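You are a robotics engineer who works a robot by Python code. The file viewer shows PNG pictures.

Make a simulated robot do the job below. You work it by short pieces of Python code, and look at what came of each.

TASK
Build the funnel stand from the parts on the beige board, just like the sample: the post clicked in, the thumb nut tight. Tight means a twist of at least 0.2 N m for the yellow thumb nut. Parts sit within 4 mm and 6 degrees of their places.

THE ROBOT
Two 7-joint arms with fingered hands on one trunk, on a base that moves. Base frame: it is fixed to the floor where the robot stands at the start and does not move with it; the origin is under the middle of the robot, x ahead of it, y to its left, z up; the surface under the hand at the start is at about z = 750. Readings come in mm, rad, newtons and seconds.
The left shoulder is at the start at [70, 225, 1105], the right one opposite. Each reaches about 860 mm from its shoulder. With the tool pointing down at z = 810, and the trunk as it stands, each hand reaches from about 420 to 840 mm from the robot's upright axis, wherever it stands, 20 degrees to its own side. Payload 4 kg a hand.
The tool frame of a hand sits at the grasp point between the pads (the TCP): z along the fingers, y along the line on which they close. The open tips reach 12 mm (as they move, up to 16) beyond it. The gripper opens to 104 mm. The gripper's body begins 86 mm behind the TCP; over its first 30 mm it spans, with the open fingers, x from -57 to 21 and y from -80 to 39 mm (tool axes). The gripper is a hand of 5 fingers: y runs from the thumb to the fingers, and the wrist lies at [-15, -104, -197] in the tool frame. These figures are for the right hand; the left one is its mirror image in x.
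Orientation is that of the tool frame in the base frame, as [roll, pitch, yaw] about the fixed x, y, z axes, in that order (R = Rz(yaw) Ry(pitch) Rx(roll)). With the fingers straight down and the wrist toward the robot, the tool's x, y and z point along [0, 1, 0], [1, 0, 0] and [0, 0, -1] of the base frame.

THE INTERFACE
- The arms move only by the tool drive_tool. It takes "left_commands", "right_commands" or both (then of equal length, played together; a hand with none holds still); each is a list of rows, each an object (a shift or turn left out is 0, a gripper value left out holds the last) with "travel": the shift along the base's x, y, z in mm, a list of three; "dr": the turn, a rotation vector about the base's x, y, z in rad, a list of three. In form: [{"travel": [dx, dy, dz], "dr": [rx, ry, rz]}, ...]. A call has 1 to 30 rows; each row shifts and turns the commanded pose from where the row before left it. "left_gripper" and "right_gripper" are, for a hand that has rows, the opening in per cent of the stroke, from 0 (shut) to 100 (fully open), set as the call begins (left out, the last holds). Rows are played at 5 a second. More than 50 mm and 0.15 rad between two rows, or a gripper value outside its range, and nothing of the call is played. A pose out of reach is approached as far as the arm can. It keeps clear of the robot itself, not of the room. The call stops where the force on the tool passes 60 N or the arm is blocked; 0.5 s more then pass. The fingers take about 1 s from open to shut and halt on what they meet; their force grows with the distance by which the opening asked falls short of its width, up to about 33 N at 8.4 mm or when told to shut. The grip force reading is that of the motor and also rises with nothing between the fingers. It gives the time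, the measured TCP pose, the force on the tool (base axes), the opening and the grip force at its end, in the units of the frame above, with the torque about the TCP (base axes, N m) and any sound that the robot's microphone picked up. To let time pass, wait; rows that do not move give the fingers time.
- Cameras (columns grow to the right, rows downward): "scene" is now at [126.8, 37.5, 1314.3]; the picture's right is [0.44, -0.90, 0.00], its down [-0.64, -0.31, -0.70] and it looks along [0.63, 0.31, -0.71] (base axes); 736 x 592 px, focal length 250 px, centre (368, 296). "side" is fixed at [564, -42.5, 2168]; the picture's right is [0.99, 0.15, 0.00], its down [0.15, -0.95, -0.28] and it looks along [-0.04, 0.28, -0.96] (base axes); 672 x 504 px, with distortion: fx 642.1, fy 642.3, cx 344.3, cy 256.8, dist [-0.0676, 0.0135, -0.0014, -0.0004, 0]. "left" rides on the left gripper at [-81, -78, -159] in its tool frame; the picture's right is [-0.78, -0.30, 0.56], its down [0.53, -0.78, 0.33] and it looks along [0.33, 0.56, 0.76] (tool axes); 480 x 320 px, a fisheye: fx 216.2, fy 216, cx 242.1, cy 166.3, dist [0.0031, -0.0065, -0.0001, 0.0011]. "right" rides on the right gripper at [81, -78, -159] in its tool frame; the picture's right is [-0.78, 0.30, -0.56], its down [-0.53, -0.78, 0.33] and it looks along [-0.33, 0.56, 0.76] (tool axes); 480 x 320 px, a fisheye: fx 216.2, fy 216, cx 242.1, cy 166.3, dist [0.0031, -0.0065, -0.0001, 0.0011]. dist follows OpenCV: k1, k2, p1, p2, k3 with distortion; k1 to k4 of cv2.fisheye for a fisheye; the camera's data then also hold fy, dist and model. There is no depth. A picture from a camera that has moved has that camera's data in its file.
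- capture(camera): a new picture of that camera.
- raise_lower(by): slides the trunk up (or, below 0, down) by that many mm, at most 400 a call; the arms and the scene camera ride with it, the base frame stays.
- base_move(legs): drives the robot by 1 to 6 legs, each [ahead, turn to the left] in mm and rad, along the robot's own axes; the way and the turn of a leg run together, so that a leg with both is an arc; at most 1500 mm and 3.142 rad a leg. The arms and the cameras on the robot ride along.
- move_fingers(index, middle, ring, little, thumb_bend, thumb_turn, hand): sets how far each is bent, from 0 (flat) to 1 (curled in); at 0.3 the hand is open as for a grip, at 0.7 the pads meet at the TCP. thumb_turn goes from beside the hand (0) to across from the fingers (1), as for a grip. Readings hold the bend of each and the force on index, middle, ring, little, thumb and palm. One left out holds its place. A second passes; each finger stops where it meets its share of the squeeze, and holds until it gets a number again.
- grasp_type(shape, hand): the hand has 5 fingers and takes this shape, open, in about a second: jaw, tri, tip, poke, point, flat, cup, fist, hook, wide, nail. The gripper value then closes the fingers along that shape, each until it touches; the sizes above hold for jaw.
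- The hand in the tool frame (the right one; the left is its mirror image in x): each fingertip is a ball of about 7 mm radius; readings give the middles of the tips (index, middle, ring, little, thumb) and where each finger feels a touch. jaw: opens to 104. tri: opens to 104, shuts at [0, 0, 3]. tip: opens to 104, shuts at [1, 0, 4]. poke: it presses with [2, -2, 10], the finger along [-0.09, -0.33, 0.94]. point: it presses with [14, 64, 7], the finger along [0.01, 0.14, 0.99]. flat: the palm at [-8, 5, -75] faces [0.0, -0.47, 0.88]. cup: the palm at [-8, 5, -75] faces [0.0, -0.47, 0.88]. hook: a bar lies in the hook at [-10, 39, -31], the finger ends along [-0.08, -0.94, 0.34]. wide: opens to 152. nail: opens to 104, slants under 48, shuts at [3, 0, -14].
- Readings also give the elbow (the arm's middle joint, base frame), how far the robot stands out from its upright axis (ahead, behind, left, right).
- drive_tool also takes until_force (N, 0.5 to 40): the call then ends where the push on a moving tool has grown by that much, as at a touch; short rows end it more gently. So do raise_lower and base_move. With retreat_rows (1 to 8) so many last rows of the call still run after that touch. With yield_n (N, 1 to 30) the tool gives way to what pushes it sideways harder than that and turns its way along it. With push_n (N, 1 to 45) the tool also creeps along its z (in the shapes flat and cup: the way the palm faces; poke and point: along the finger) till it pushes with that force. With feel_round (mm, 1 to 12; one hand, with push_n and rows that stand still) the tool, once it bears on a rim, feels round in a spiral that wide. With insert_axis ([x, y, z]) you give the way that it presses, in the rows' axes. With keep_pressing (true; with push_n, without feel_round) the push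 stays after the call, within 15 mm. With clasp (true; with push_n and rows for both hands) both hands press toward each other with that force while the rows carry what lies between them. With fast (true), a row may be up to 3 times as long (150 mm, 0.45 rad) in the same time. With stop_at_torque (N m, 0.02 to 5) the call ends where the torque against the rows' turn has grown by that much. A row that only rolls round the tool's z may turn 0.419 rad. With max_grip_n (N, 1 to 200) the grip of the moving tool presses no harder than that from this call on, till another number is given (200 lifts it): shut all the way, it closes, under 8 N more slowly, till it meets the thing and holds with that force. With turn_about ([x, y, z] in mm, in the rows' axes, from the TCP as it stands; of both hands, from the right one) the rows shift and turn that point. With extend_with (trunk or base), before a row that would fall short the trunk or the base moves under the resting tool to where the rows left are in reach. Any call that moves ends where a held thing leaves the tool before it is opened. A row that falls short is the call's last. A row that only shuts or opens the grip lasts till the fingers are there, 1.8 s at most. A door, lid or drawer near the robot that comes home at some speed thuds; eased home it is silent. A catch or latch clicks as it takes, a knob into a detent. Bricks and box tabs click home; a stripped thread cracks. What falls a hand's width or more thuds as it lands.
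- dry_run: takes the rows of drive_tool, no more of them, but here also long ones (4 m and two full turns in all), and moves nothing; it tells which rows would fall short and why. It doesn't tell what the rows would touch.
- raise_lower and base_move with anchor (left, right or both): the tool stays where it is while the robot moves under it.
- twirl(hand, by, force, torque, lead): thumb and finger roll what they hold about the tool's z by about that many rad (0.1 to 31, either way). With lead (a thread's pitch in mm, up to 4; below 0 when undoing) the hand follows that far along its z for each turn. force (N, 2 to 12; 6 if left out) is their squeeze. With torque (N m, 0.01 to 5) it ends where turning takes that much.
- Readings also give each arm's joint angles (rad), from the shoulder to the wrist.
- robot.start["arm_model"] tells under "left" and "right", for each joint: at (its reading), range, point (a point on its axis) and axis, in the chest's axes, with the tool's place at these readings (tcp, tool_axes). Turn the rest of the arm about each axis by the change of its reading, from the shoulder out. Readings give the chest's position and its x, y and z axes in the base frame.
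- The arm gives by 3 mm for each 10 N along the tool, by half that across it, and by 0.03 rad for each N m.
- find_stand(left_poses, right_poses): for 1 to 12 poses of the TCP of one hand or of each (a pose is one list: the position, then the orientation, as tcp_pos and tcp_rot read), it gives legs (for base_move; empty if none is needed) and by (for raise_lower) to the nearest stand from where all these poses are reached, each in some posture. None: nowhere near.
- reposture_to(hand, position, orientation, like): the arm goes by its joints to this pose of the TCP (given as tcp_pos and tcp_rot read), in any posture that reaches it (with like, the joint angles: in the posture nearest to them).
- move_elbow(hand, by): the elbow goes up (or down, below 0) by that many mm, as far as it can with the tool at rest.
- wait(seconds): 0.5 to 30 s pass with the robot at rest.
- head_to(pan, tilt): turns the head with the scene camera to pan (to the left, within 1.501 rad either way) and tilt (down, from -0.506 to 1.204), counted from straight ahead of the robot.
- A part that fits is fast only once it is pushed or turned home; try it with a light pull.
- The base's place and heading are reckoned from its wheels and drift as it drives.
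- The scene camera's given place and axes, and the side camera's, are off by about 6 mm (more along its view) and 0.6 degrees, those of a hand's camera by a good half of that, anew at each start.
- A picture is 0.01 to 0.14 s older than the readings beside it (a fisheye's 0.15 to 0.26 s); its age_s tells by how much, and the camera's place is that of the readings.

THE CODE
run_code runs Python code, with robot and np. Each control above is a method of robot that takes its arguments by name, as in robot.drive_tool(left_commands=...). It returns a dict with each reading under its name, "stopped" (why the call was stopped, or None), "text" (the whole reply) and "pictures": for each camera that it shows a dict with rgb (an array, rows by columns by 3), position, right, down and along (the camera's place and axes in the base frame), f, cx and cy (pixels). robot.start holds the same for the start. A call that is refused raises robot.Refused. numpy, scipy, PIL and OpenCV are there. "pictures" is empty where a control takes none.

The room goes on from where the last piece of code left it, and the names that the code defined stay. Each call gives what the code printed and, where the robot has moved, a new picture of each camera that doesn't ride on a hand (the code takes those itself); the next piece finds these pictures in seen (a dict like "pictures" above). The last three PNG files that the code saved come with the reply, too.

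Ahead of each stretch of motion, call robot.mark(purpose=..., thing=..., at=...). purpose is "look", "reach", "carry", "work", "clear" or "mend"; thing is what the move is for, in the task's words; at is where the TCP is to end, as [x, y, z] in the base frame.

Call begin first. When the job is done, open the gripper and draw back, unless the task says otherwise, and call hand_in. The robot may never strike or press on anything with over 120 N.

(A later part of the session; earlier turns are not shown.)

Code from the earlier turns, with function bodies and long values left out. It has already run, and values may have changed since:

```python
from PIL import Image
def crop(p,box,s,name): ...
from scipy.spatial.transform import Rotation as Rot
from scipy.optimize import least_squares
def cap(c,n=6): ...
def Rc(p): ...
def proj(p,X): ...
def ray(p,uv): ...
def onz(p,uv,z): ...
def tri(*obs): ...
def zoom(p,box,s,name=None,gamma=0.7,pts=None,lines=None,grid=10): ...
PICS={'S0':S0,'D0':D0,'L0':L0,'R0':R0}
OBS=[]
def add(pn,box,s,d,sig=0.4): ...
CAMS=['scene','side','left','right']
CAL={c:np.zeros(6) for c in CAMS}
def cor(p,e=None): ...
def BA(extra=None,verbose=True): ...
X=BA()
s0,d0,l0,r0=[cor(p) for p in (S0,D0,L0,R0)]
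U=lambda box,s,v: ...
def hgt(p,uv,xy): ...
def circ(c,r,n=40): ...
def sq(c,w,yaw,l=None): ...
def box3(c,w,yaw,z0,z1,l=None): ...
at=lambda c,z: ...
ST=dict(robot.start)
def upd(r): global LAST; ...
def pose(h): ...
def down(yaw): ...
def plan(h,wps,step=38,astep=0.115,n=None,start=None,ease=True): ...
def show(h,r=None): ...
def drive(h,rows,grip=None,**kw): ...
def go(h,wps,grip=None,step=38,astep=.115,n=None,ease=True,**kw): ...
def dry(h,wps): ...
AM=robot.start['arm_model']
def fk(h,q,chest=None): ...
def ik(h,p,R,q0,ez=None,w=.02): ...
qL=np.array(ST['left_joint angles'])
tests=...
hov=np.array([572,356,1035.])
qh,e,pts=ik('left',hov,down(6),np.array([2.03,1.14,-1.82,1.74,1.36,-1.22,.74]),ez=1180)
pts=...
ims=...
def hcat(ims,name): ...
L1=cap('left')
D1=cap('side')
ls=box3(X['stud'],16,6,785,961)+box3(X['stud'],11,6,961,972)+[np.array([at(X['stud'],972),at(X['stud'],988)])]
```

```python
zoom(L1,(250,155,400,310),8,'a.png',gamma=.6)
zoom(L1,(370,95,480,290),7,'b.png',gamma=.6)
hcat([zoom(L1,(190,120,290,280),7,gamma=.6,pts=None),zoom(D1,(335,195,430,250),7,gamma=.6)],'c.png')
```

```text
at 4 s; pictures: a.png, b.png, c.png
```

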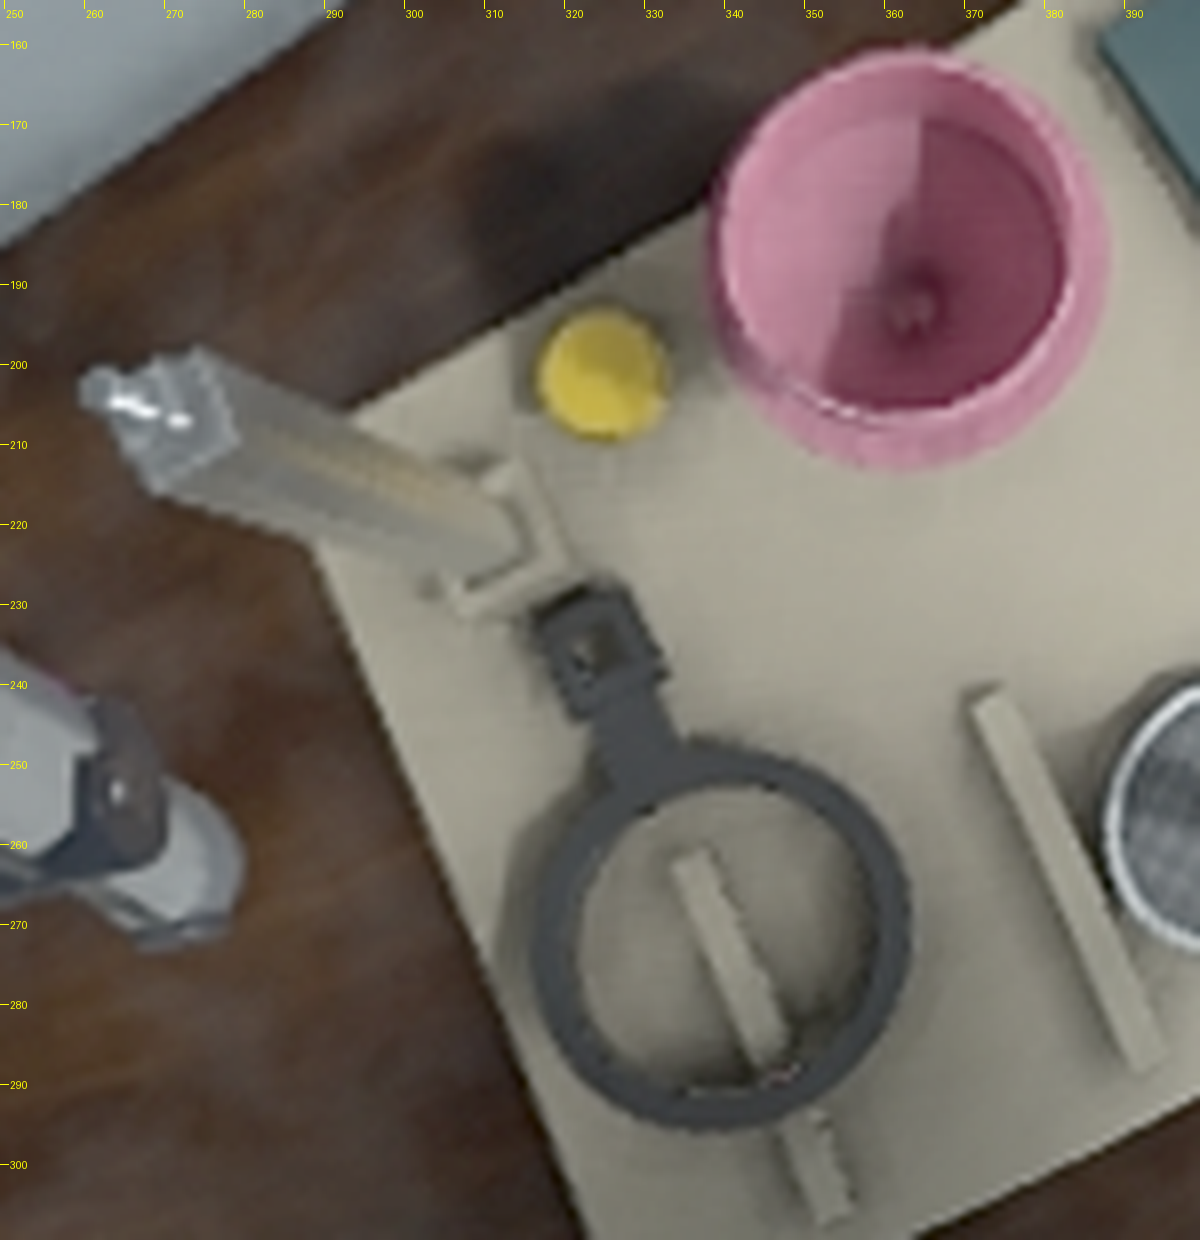

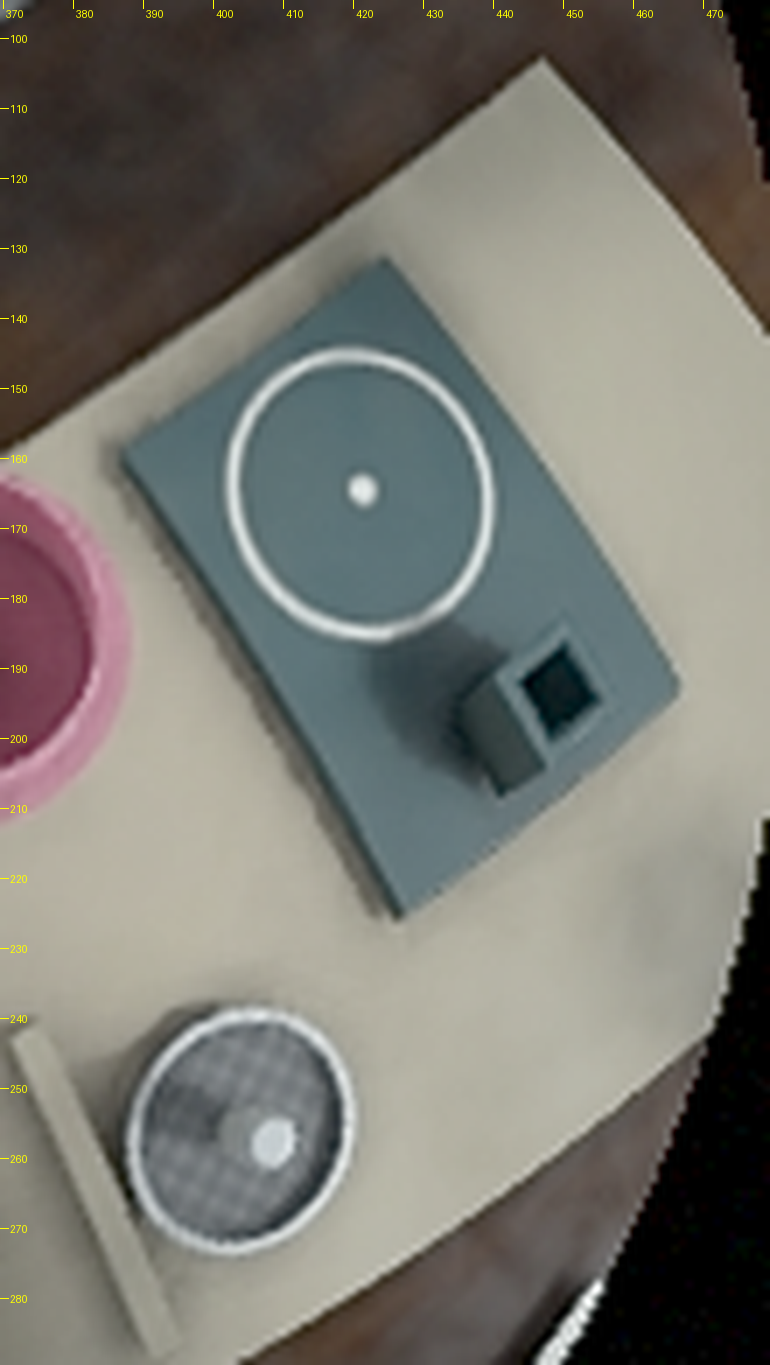

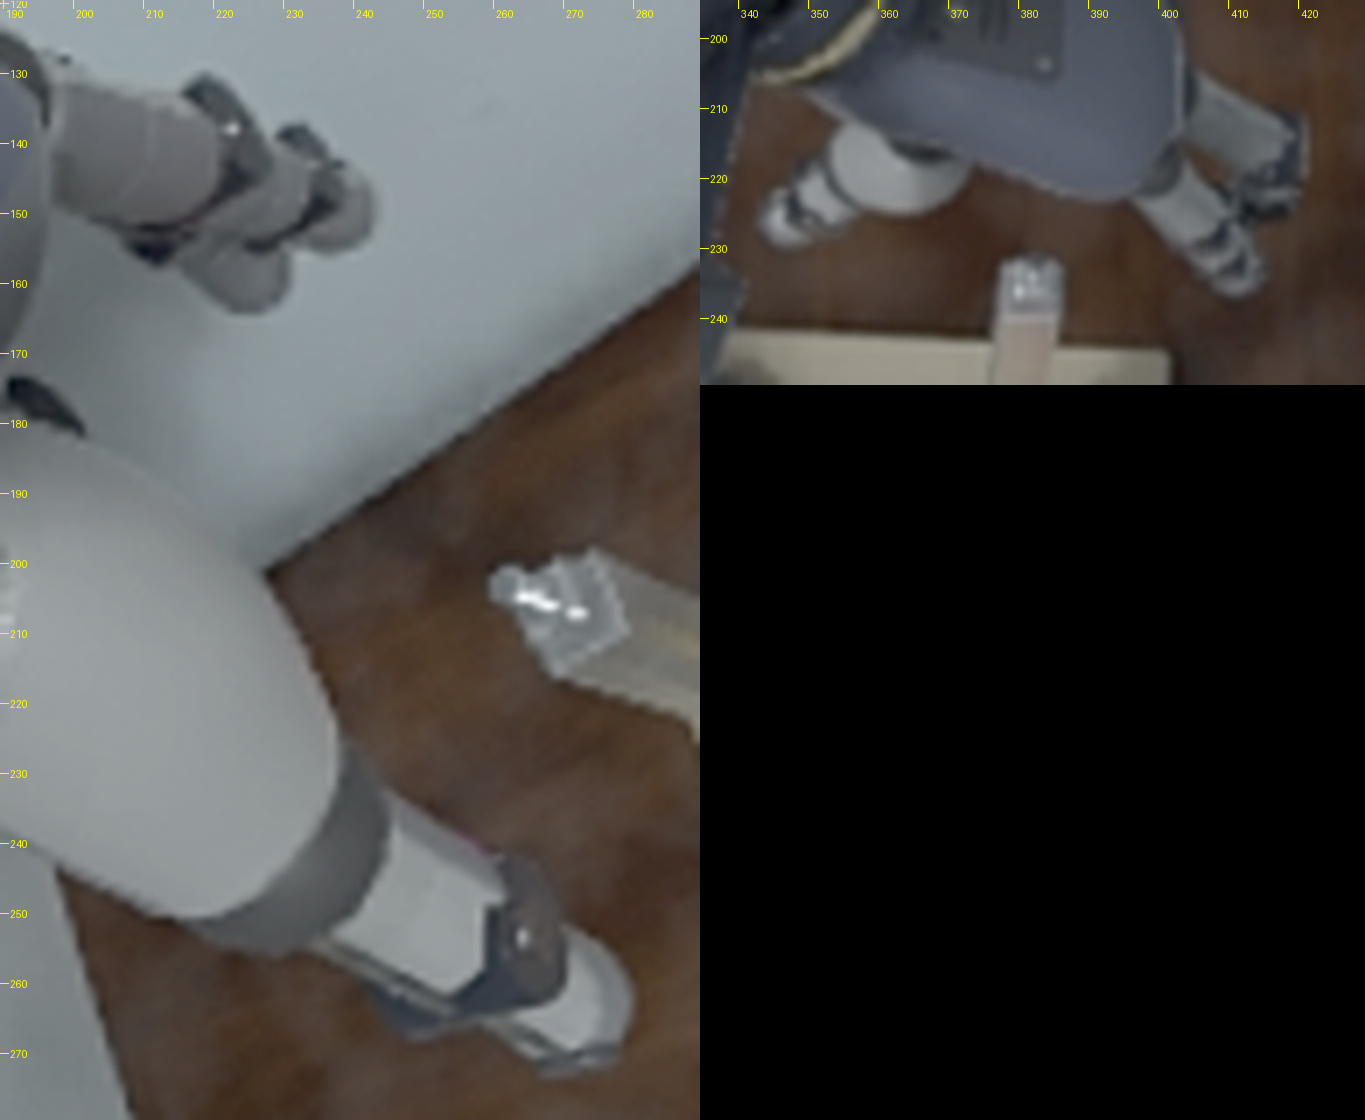

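```python
PICS['L1']=L1;PICS['D1']=D1
add('L1',(250,155),8,dict(stud=(102,388),nut=(600,368),fun=(893,237),rh=(592,648),rc=(720,938)))
add('L1',(370,95),7,dict(BFR=(543,56),bFL=(122,455),bFR=(384,256),bNR=(682,684),bNL=(400,916),dot=(363,490),sock=(560,690),sv=(273,1142)))
def tips(h): p,R=pose(h);return p+R.apply(np.array(ST[h+'_fingertips']))
KN=[]
T=tips('left')
KN+=[('L1',T[0],U((190,120),7,(332,210)),.8),('L1',T[1],U((190,120),7,(247,270)),1),('L1',T[4],U((190,120),7,(585,1005)),1.2),('D1',T[0],U((335,195),7,(537,272)),.7),('D1',T[4],U((335,195),7,(87,222)),.7)]
DP={}
def cor(p,e=None,dp=None):
    e=CAL[p['name']] if e is None else e
    if dp is not None: e=e+dp
    q=dict(p);R=Rc(p);q['position']=np.array(p['position'])+R.T@e[:3]
    R2=Rot.from_rotvec(e[3:]).as_matrix().T@R
    q['right'],q['down'],q['along']=R2;return q
def BA(extra=None,verbose=True):
    cnt={}
    for o in OBS: cnt[o[1]]=cnt.get(o[1],0)+1
    names=sorted(k for k in cnt if cnt[k]>1)
    X0=[tri(*[(cor(PICS[o[0]]),o[2]) for o in OBS if o[1]==n])[0] for n in names]
    hp=[k for k,p in PICS.items() if p['name']!='side'];n0=24+6*len(hp)
    x0=np.r_[np.concatenate([CAL[c] for c in CAMS]),np.zeros(6*len(hp)),np.ravel(X0)]
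    G={pn:[o for o in OBS if o[0]==pn and o[1] in names] for pn in PICS}
    def res(x,show=False):
        E={c:x[6*i:6*i+6] for i,c in enumerate(CAMS)};X=dict(zip(names,x[n0:].reshape(-1,3)));D=dict(zip(hp,x[24:n0].reshape(-1,6)))
        PP={k:cor(p,E[p['name']],D.get(k)) for k,p in PICS.items()}
        r=[]
        for pn,g in G.items():
            if not g: continue
            d=proj(PP[pn],[X[o[1]] for o in g])-np.array([o[2] for o in g]);sg=np.array([o[3] for o in g]);r+=list((d/sg[:,None]).ravel())
            if show:
                for o,dd in zip(g,d):
                    if np.hypot(*dd)>2*o[3]: print('  big',pn,o[1],dd)
        for pn,P,uv,sg in KN:
            d=proj(cor(PICS[pn],E[PICS[pn]['name']]),P)[0]-uv;r+=list(d/sg)
            if show: print('  kn',pn,d)
        for c in CAMS:
            s=1 if c in('scene','side') else .55
            r+=list(E[c][:3]/(np.array([4,4,7])*s))+list(E[c][3:]/(0.007*s))
        for k in hp: r+=list(D[k][:3]/.6)+list(D[k][3:]/.0015)
        for a,b in [('bFL','dot'),('bFR','dot'),('bNL','dot'),('bNR','dot'),('BFL','BFR'),('BNL','BFR'),('BNR','BFR')]: r.append((X[a][2]-X[b][2])/0.4)
        if extra: r+=list(extra(X))
        return np.array(r)
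    s=least_squares(res,x0,loss='soft_l1',x_scale='jac');res(s.x,True)
    for i,c in enumerate(CAMS): CAL[c]=s.x[6*i:6*i+6]
    DP.update(dict(zip(hp,s.x[24:n0].reshape(-1,6))))
    X=dict(zip(names,s.x[n0:].reshape(-1,3)))
    if verbose:
        for c in CAMS: print(c,CAL[c][:3],np.degrees(CAL[c][3:]))
        for k in hp: print(k,DP[k][:3],np.degrees(DP[k][3:]))
        for k,v in X.items(): print(k,v)
    return X
C=lambda k:cor(PICS[k],dp=DP.get(k))
X=BA()
def postlines(c,yaw=6,dz=0): return box3(c,16,yaw,785+dz,961+dz)+box3(c,11,yaw,961+dz,972+dz)+[circ(at(c,987+dz),3)]
ls=postlines(X['stud'])
hcat([zoom(C('L1'),(252,190,330,240),10,lines=ls),zoom(C('S0'),(315,220,355,300),8,lines=ls),zoom(C('D0'),(360,225,400,275),8,lines=ls)],'a.png')
```

```text
big L0 stud [ 0.06 -0.8 ]
  kn L1 [ 0.54 -0.3 ]
  kn L1 [ 0.37 -0.21]
  kn L1 [-3.32  0.  ]
  kn D1 [-1.35  0.23]
  kn D1 [-0.34 -0.42]
scene [-1.29  1.94  1.02] [-0.63  0.05 -0.02]
side [-0.77  1.2   1.59] [0.15 0.28 0.01]
left [ 0.08  2.8  -2.03] [-0.59 -0.04 -0.08]
right [ 1.84  0.75 -2.97] [-0.17 -0.08 -0.04]
S0 [-0.03  0.04  0.01] [-0.02  0.   -0.  ]
L0 [-0.32  0.06  0.34] [-0.02 -0.13  0.07]
R0 [ 0.11  0.05 -0.06] [-0.02 -0.01 -0.01]
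L1 [ 0.31  0.3  -0.5 ] [-0.03  0.07 -0.18]
BFL [632.75 419.42 754.32]
BFR [678.61 -41.32 754.35]
BNL [372.04 393.4  754.37]
BNR [417.07 -66.17 754.36]
bFL [634.06 172.31 765.3 ]
bFR [647.01  64.09 765.28]
bNL [480.64 155.76 765.19]
bNR [491.92  47.77 765.24]
dot [589.64 112.94 765.31]
fun [589.14 248.5  857.41]
nut [611.98 324.01 775.97]
rc [470.32 341.53 773.23]
rh [548.78 349.61 768.74]
sdot [228.42 469.34 764.74]
sock [510.23 104.11 810.15]
stud [580.9  360.96 987.87]
sv [449.13 217.13 814.13]
wf [254.67 268.51 949.29]
at 4 s; pictures: a.png
```

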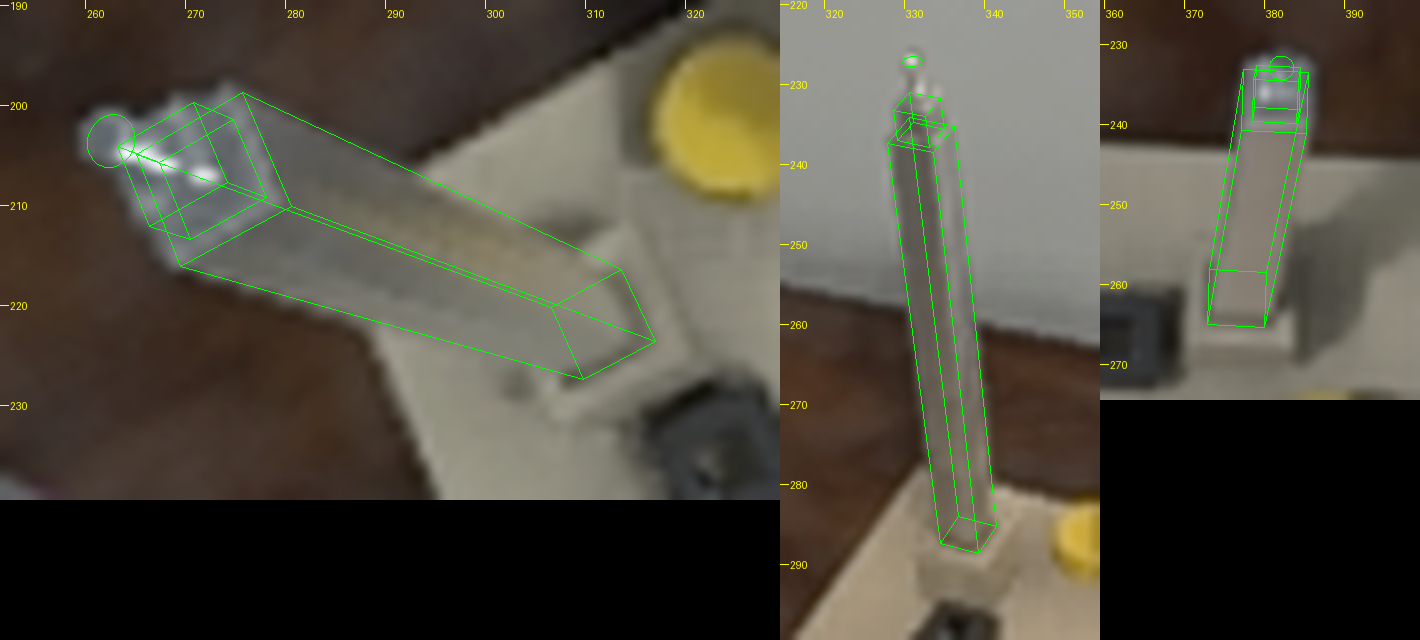

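```python
go('left',[([580,359.8,1000],down(6)),([581,360.3,942],None)],grip=36,step=25)
print(ST['left_fingertips'])
L2=cap('left');PICS['L2']=L2;T2=tips('left')
zoom(cor(L2),(170,110,400,320),5,'a.png',lines=postlines(X['stud']),pts=list(T2)+list(X.values()),gamma=.6)
```

```text
left t 5.8 pos [580.  361.4 941.5] rpy [-0.21  0.    5.91] F [-0.4, -0.7, 0.5] T [0.02, 0.03, 0.01] w 36.6 gf 0.0 ff [0.1, 0.0, 0.0, 0.1, 0.0, 0.1] elbow [205.0, 523.0, 1143.3] stopped None
    left joints allow a turn about the tool's z of [2.443, -2.793]
[[-8.9, 24.3, 4.2], [8.4, 25.1, 4.1], [24.9, -7.5, -54.5], [35.8, -7.9, -62.1], [0.1, -25.2, 2.9]]
at 6 s; pictures: scene, side, a.png
```

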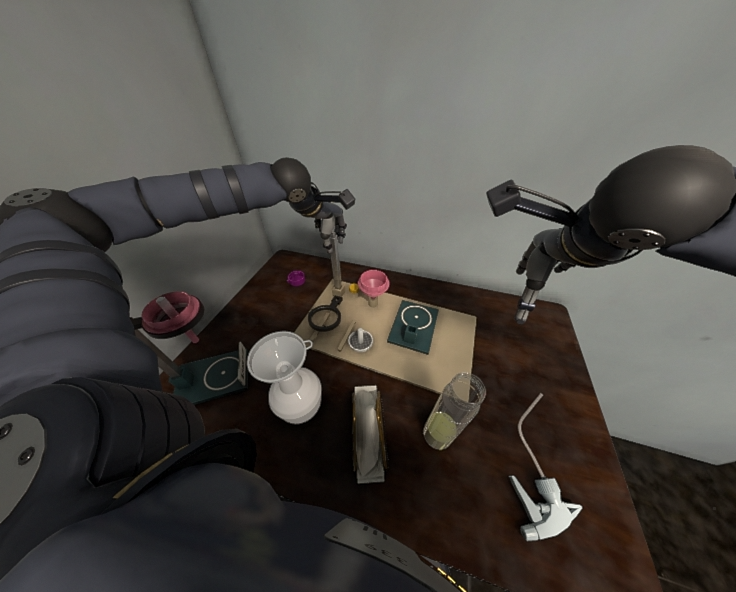

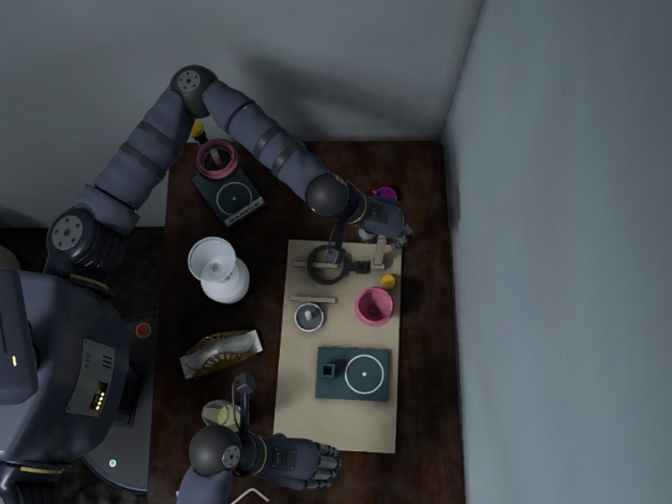

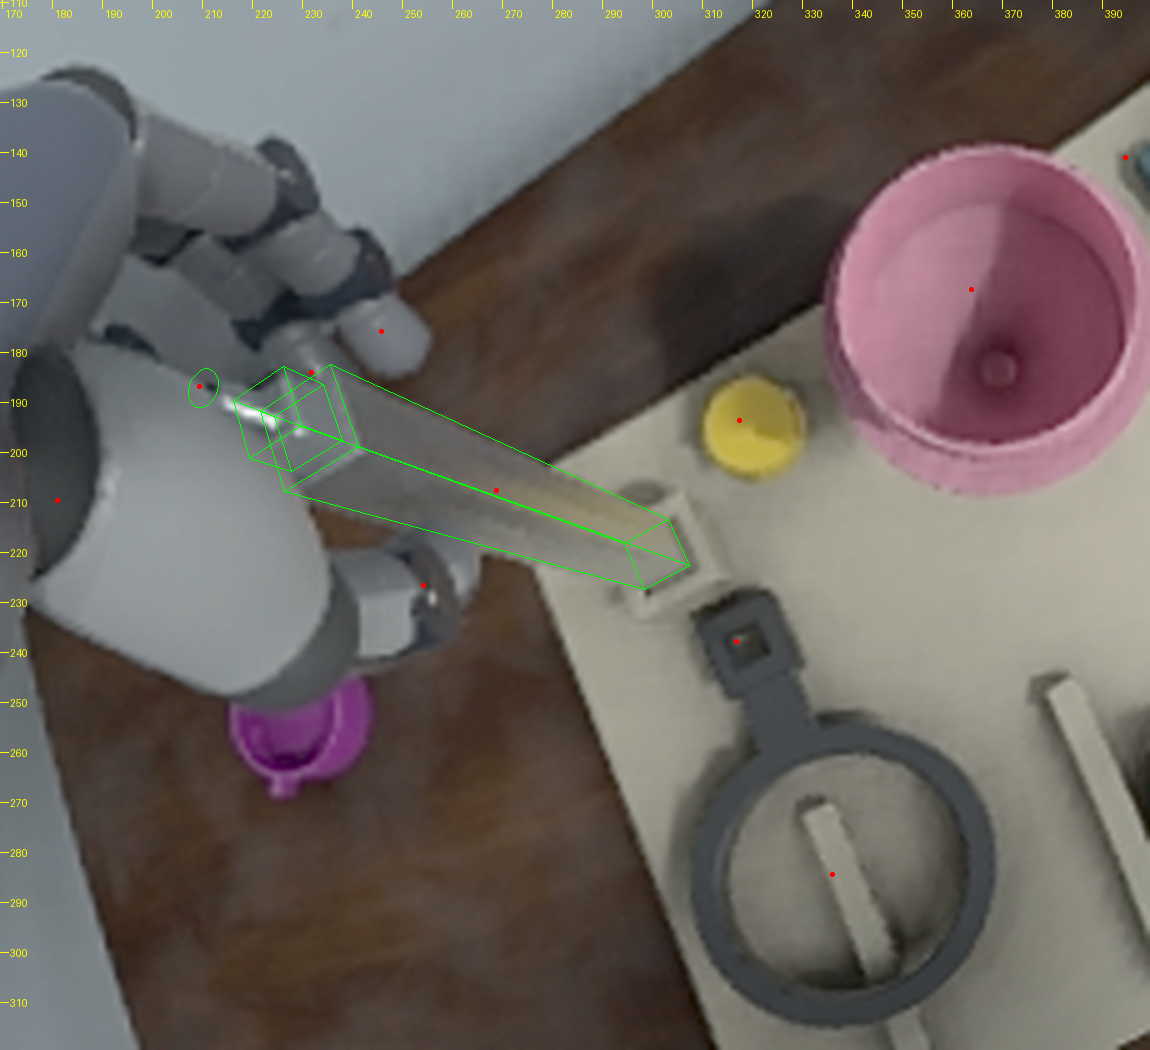

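```python
zoom(L2,(195,150,335,260),9,'a.png',gamma=.6)
zoom(L2,(325,70,480,320),5,'b.png',gamma=.6)
print(np.degrees((Rot.from_matrix(Rc(L2).T).inv()*pose('left')[1]).as_rotvec()), pose('left')[1].inv().apply(L2['position']-pose('left')[0]))
p,R=np.array([572.2,354.7,1034.3]),Rot.from_euler('xyz',[180.26,.06,95.8],degrees=True)
print(np.degrees((Rot.from_matrix(Rc(L1).T).inv()*R).as_rotvec()), R.inv().apply(L1['position']-p))
print(ST['left_tcp_rot'],fk('left',ST['left_joint angles'])[0],np.degrees(fk('left',ST['left_joint angles'])[1].as_euler('xyz')))
```

```text
[ 38.69  38.62 143.64] [ -82.25  -77.92 -158.28]
[ 38.6   38.6  143.72] [ -80.    -77.69 -160.67]
[3.138, 0.0, 1.674] [580.03 360.02 941.17] [179.76  -0.1   96.01]
at 6 s; pictures: a.png, b.png
```

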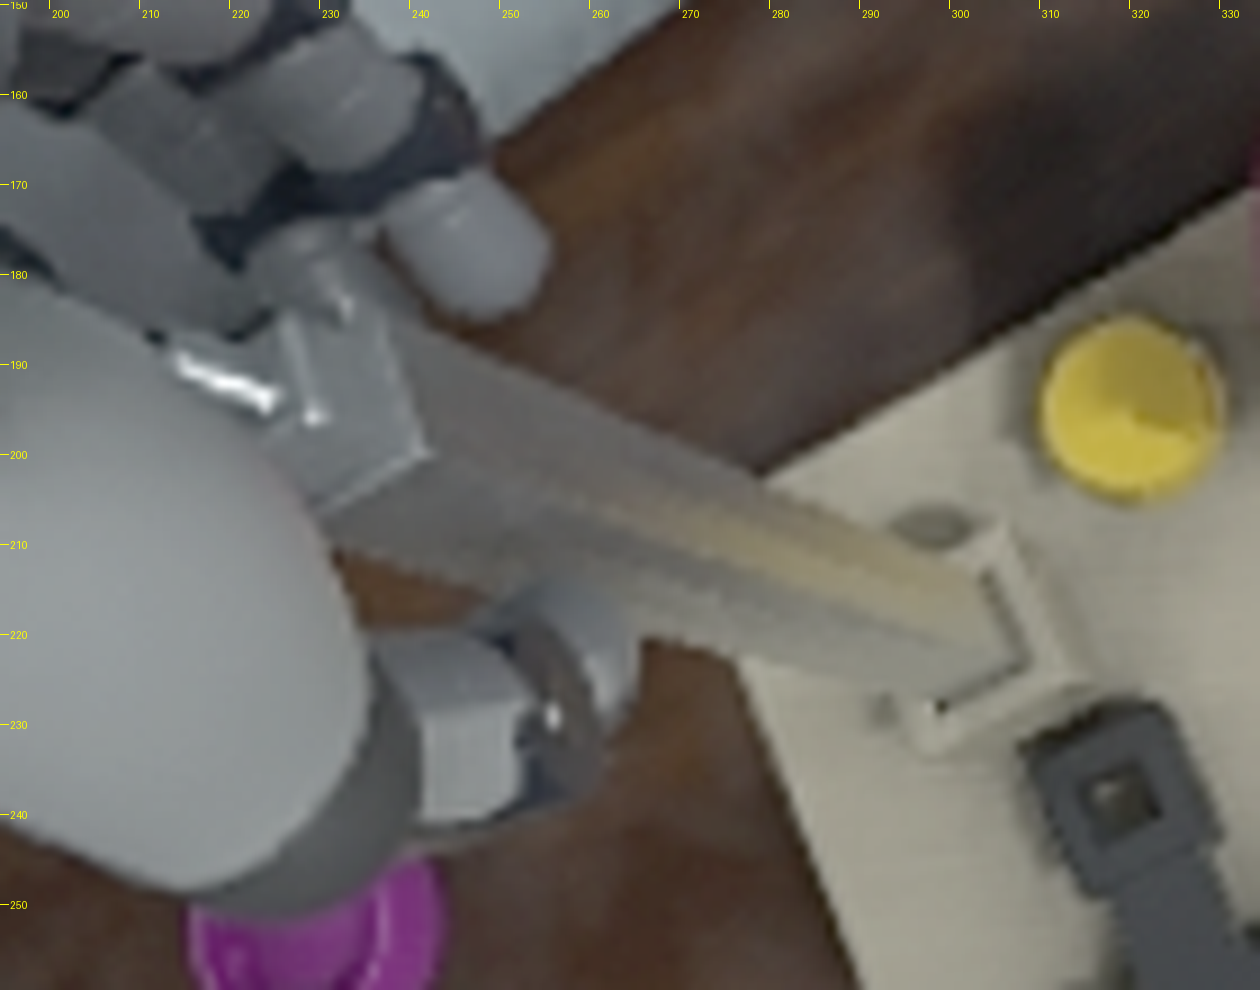

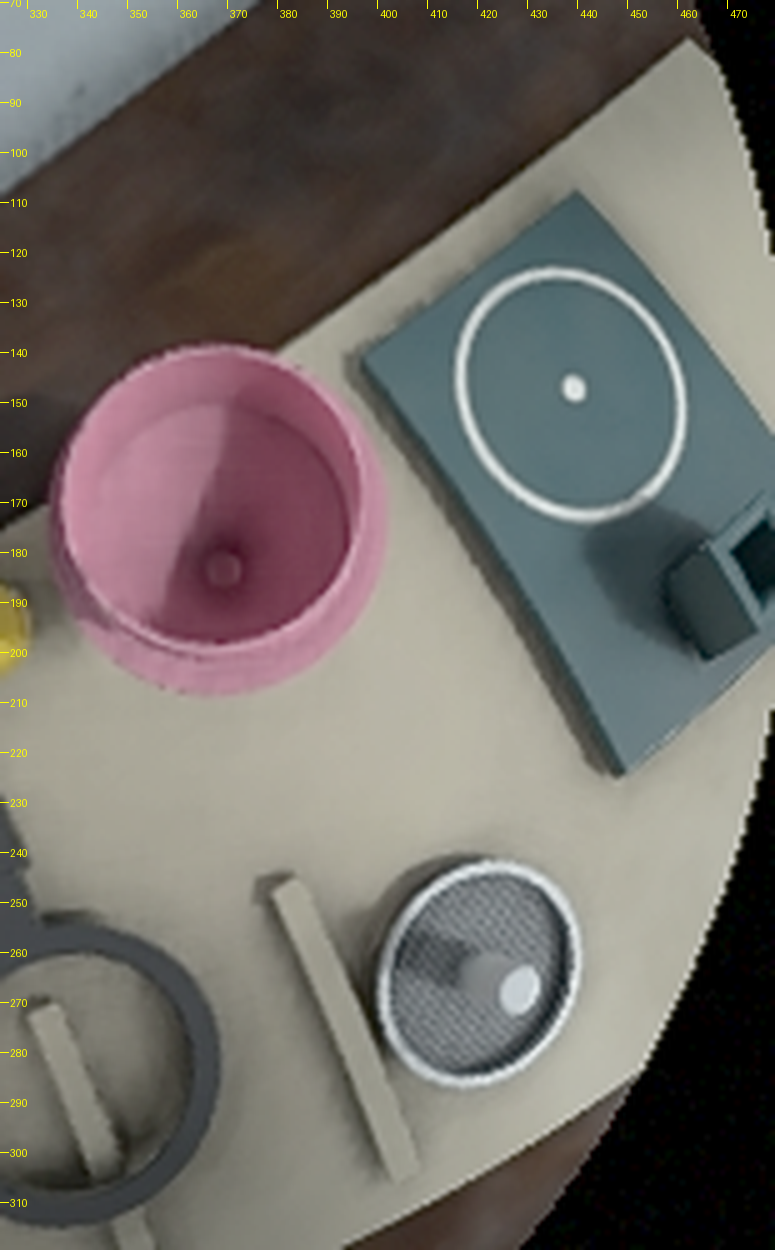

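```python
add('L2',(195,150),9,dict(nut=(1128,402),rh=(1120,802),psh=(427,454)))
add('L1',(250,155),8,dict(psh=(240,437)))
add('L2',(325,70),5,dict(BFR=(688,38),bFL=(361,355),bFR=(577,189),bNL=(623,773),dot=(574,388),fun=(212,497),sv=(520,989)))
add('L2',(170,110),5,dict(rc=(843,873)))
KN+=[('L2',T2[0],U((195,150),9,(483,252)),1.)]
X=BA()
MOUNT={'left':(np.array([-81,-78,-159.]),),'right':(np.array([81,-78,-159.]),)}
Rm_left=pose('left')[1].inv()*Rot.from_matrix(Rc(L2).T)
def toolpose(k):
    p=PICS[k];q=cor(p,e=np.zeros(6),dp=DP.get(k));R=Rot.from_matrix(Rc(q).T)*Rm_left.inv();return q['position']-R.apply(MOUNT['left'][0]),R
p,R=toolpose('L2');print(p,np.degrees(R.as_euler('xyz')),'post in tool',R.inv().apply(at(X['stud'],938)-p), 'by corner',R.inv().apply(X['psh']+Rot.from_euler('z',6,degrees=True).apply([8,8,0])-p))
zoom(C('L2'),(195,150,335,260),9,'a.png',lines=postlines(X['stud']),pts=list(T2)+list(X.values()),gamma=.6)
```

```text
kn L1 [ 1.43 -0.06]
  kn L1 [1.2  0.06]
  kn L1 [-1.87  0.63]
  kn D1 [-1.04  0.03]
  kn D1 [-0.15 -0.52]
  kn L2 [-1.22 -1.36]
scene [-1.69  1.48  1.01] [-0.71  0.08 -0.04]
side [-0.33  0.47  3.44] [0.12 0.24 0.12]
left [-1.12  2.07 -1.35] [-0.7   0.02 -0.  ]
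right [ 1.51  1.01 -2.97] [-0.23 -0.09 -0.04]
S0 [-0.04  0.03  0.01] [-0.02  0.   -0.  ]
L0 [-0.07  0.04  0.12] [ 0.   -0.02  0.07]
R0 [ 0.09  0.07 -0.06] [-0.03 -0.01 -0.01]
L1 [ 0.87  1.15 -0.5 ] [-0.02  0.23 -0.26]
L2 [-1.09 -0.36  0.23] [-0.03 -0.11  0.01]
BFL [631.97 418.77 754.32]
BFR [677.06 -41.39 754.35]
BNL [371.64 393.25 754.36]
BNR [416.28 -66.13 754.36]
bFL [633.11 171.84 766.18]
bFR [645.31  63.85 766.16]
bNL [479.94 155.57 766.01]
bNR [490.89  47.73 766.13]
dot [588.41 112.4  766.2 ]
fun [587.95 248.23 857.37]
nut [611.02 323.43 775.97]
psh [573.08 352.16 964.62]
rc [470.03 341.28 772.65]
rh [547.79 349.29 768.96]
sdot [228.12 469.69 763.96]
sock [509.36 104.01 810.63]
stud [580.49 360.87 987.67]
sv [448.68 217.1  813.85]
wf [254.65 268.68 949.58]
[580.84 361.32 941.53] [179.76  -0.11  95.96] post in tool [-0.42 -0.41  3.52] by corner [ -0.26  -0.58 -23.09]
at 6 s; pictures: a.png
```

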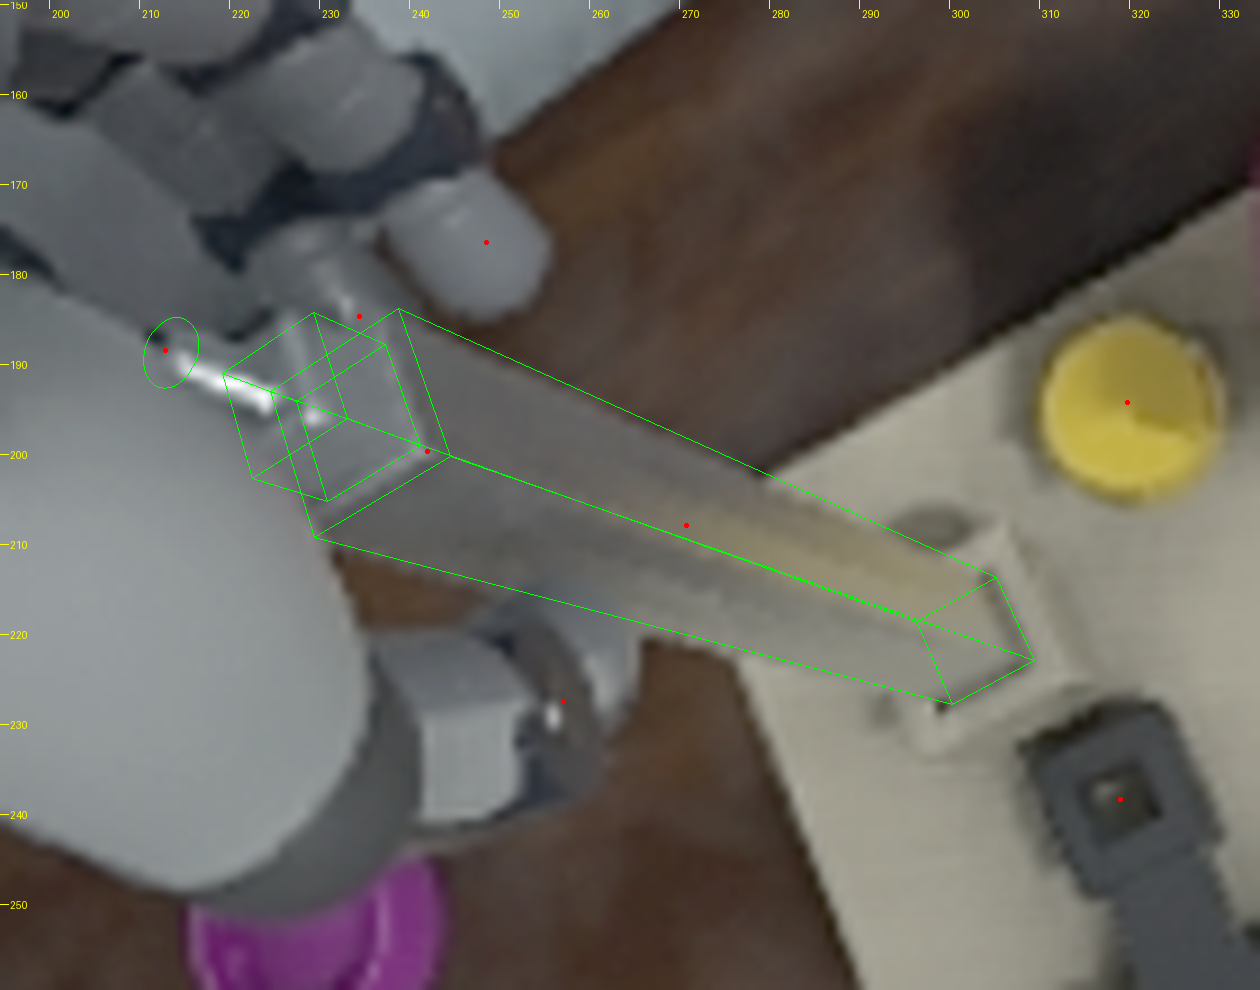

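```python
Z={'travel':[0,0,0],'dr':[0,0,0]}
drive('left',[Z],grip=0)
print(ST['left_fingertips']);print(LAST['text'])
L3=cap('left');PICS['L3']=L3
zoom(cor(L3,dp=DP['L2']),(195,150,335,260),9,'a.png',lines=postlines(X['stud']),pts=list(tips('left')),gamma=.6)
```

```text
left t 7.8 pos [580.  361.6 941.4] rpy [-0.44 -0.06  6.03] F [-0.4, -0.7, 0.3] T [0.04, -0.08, -0.05] w 7.5 gf 33.0 ff [18.3, 22.3, 0.0, 0.0, 23.5, 0.0] elbow [205.0, 523.0, 1143.3] stopped None
    left joints allow a turn about the tool's z of [2.443, -2.793]
[[-9.1, 2.8, 0.6], [9.0, 14.6, 3.8], [24.9, -6.3, -62.0], [35.5, -7.7, -67.0], [0.9, -9.8, 1.2]]
t: 7.8
left_tcp_pos: [580.0, 361.6, 941.4]
left_tcp_rot: [3.134, -0.001, 1.676]
left_force: [-0.4, -0.7, 0.3]
left_mean force: [0.18, -0.02, 0.1]
left_ft_torque: [0.04, -0.08, -0.05]
left_gripper_width: 7.5
left_gripper_force: 33.0
left_shape: tri
left_bend: [0.72, 0.65, 0.99, 1.0, 0.66, 1.0]
left_finger forces: [18.3, 22.3, 0.0, 0.0, 23.5, 0.0]
left_fingertips: [[-9.1, 2.8, 0.6], [9.0, 14.6, 3.8], [24.9, -6.3, -62.0], [35.5, -7.7, -67.0], [0.9, -9.8, 1.2]]
left_touch: [[-5.6, 2.2, 0.2], [9.5, 10.5, 4.4], -, -, [1.2, -4.8, 0.6]]
left_joint angles: [1.857, 1.187, -1.833, 1.806, 1.206, -1.077, 0.836]
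left_elbow: [205.0, 523.0, 1143.3]
right_tcp_pos: [490.4, -60.4, 1032.2]
right_tcp_rot: [-3.141, -0.001, 1.569]
right_force: [0.5, 0.0, 0.0]
right_mean force: [0.2, -0.24, -0.02]
right_ft_torque: [0.03, 0.0, 0.0]
right_gripper_width: 103.6
right_gripper_force: 0.0
right_shape: jaw
right_bend: [0.3, 0.3, 0.3, 0.3, 0.3, 0.97]
right_finger forces: [0.1, 0.1, 0.0, 0.0, 0.0, 0.0]
right_fingertips: [[6.2, 57.9, 3.2], [-11.4, 59.1, 4.0], [-27.1, 59.6, 0.1], [-42.8, 57.1, -18.4], [0.3, -59.2, 1.9]]
right_joint angles: [1.918, 0.559, -1.548, 2.037, -1.857, 1.564, -1.665]
right_elbow: [340.8, -383.1, 1208.2]
left joints allow a turn about the tool's z of: [2.443, -2.793]
trunk travel left (down, up): [-600.0, 340.0]
robot x, y, heading: [2.0, 1.4, 0.004]
stands out: [632.0, 270.0, 595.0, 444.0]
chest position: [-0.2, -1.2, 1107.1]
chest axes: [[1.0, 0.0, -0.0001], [0.0, 1.0, -0.0001], [0.0001, 0.0001, 1.0]]
head pan, tilt: [0.454, 0.791]
at 8 s; pictures: scene, side, a.png
```

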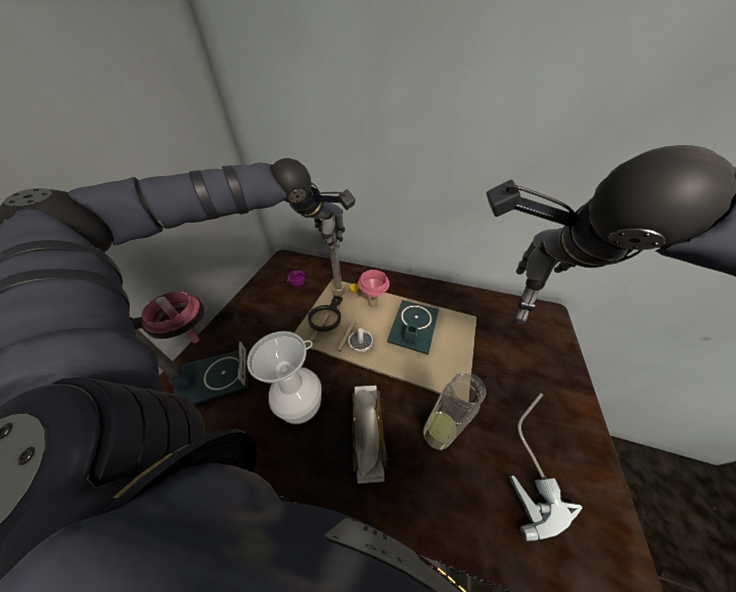

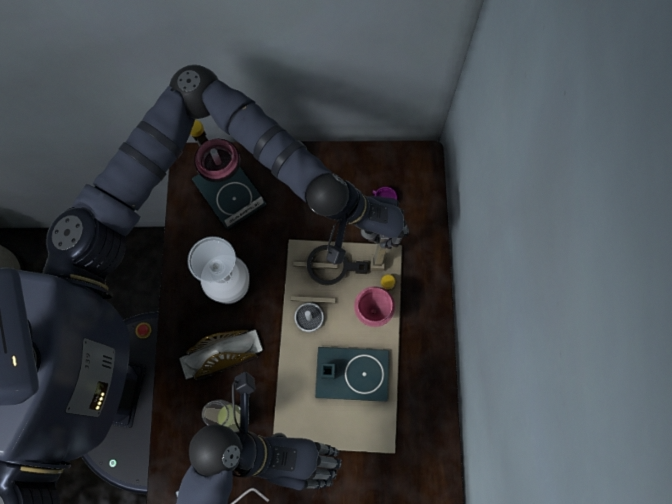

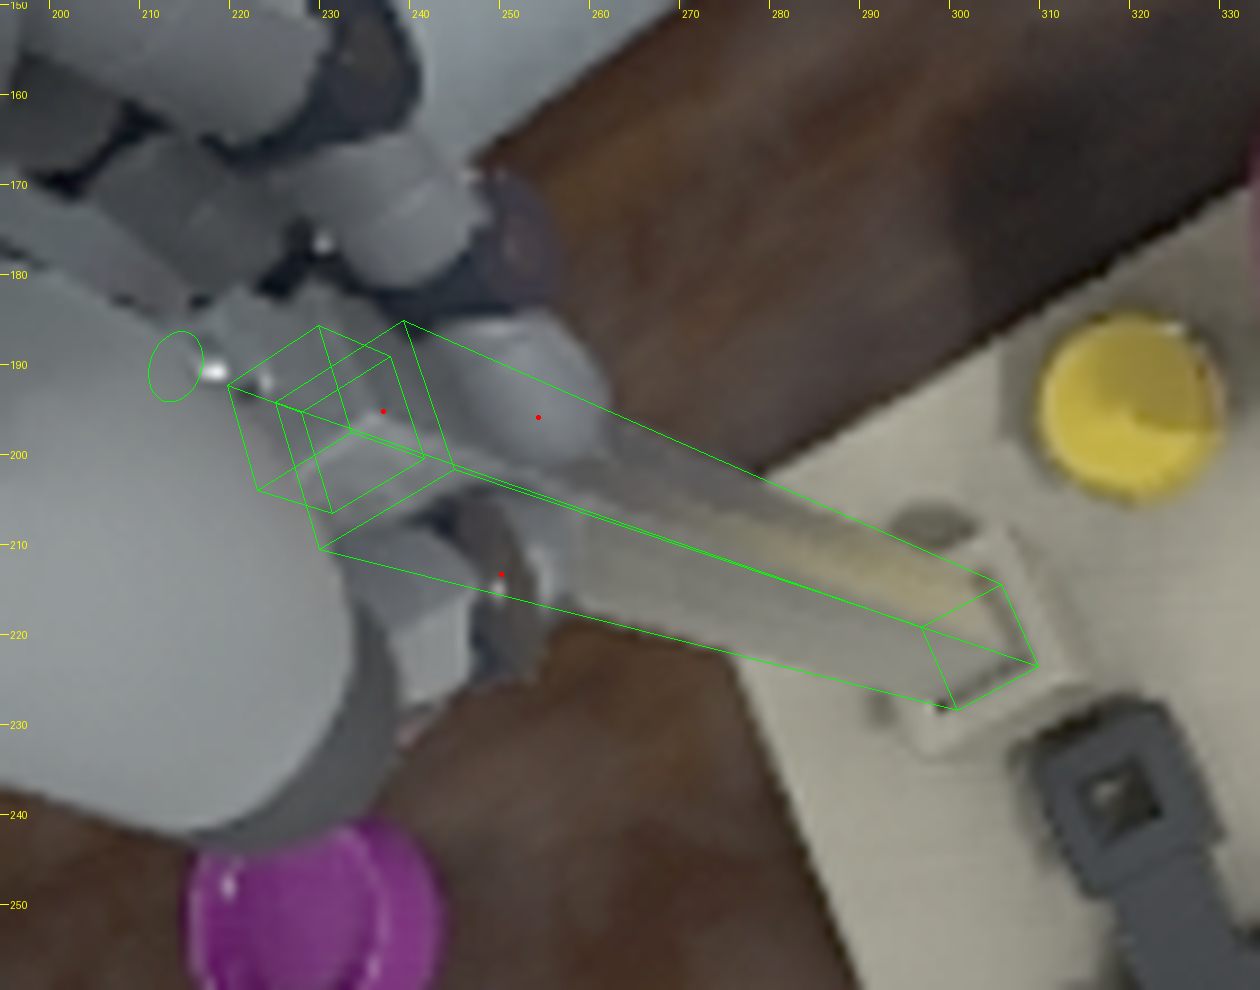

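```python
robot.mark(purpose='carry',thing='post',at=[509,104,952])
p,R=pose('left')
go('left',[(p+[0,0,75],None)],step=16)
print(ST['left_fingertips'],ST['left_touch'])
L4=cap('left');PICS['L4']=L4;S4=cap('scene');D4=cap('side');R4=cap('right')
ls=postlines(X['stud'],dz=75)+box3(X['stud'],16,6,830,830)
zoom(cor(L4),(195,150,335,260),9,'a.png',lines=ls,pts=list(tips('left')),gamma=.6)
hcat([zoom(cor(S4),(310,190,360,300),9,lines=ls),zoom(cor(D4),(355,205,410,275),9,lines=ls),zoom(cor(R4),(10,20,70,100),8,lines=ls)],'b.png')
```

```text
left t 9.7 pos [ 581.5  362.  1017.7] rpy [-0.26 -0.06  6.26] F [-0.8, 0.3, -2.0] T [-0.01, -0.01, 0.0] w 5.9 gf 32.1 ff [29.7, 30.5, 0.1, 0.1, 24.2, 0.0] elbow [210.7, 516.4, 1166.9] stopped None
    left joints allow a turn about the tool's z of [2.094, -2.443]
[[-4.9, 6.0, 3.1], [11.0, 10.9, 3.5], [24.7, -3.4, -65.1], [37.1, -6.3, -71.1], [-3.5, -8.7, 1.6]] [[-2.0, 4.3, 2.9], [8.7, 8.1, 3.9], None, None, [-0.7, -5.4, 2.4]]
at 10 s; pictures: scene, side, a.png, b.png
```

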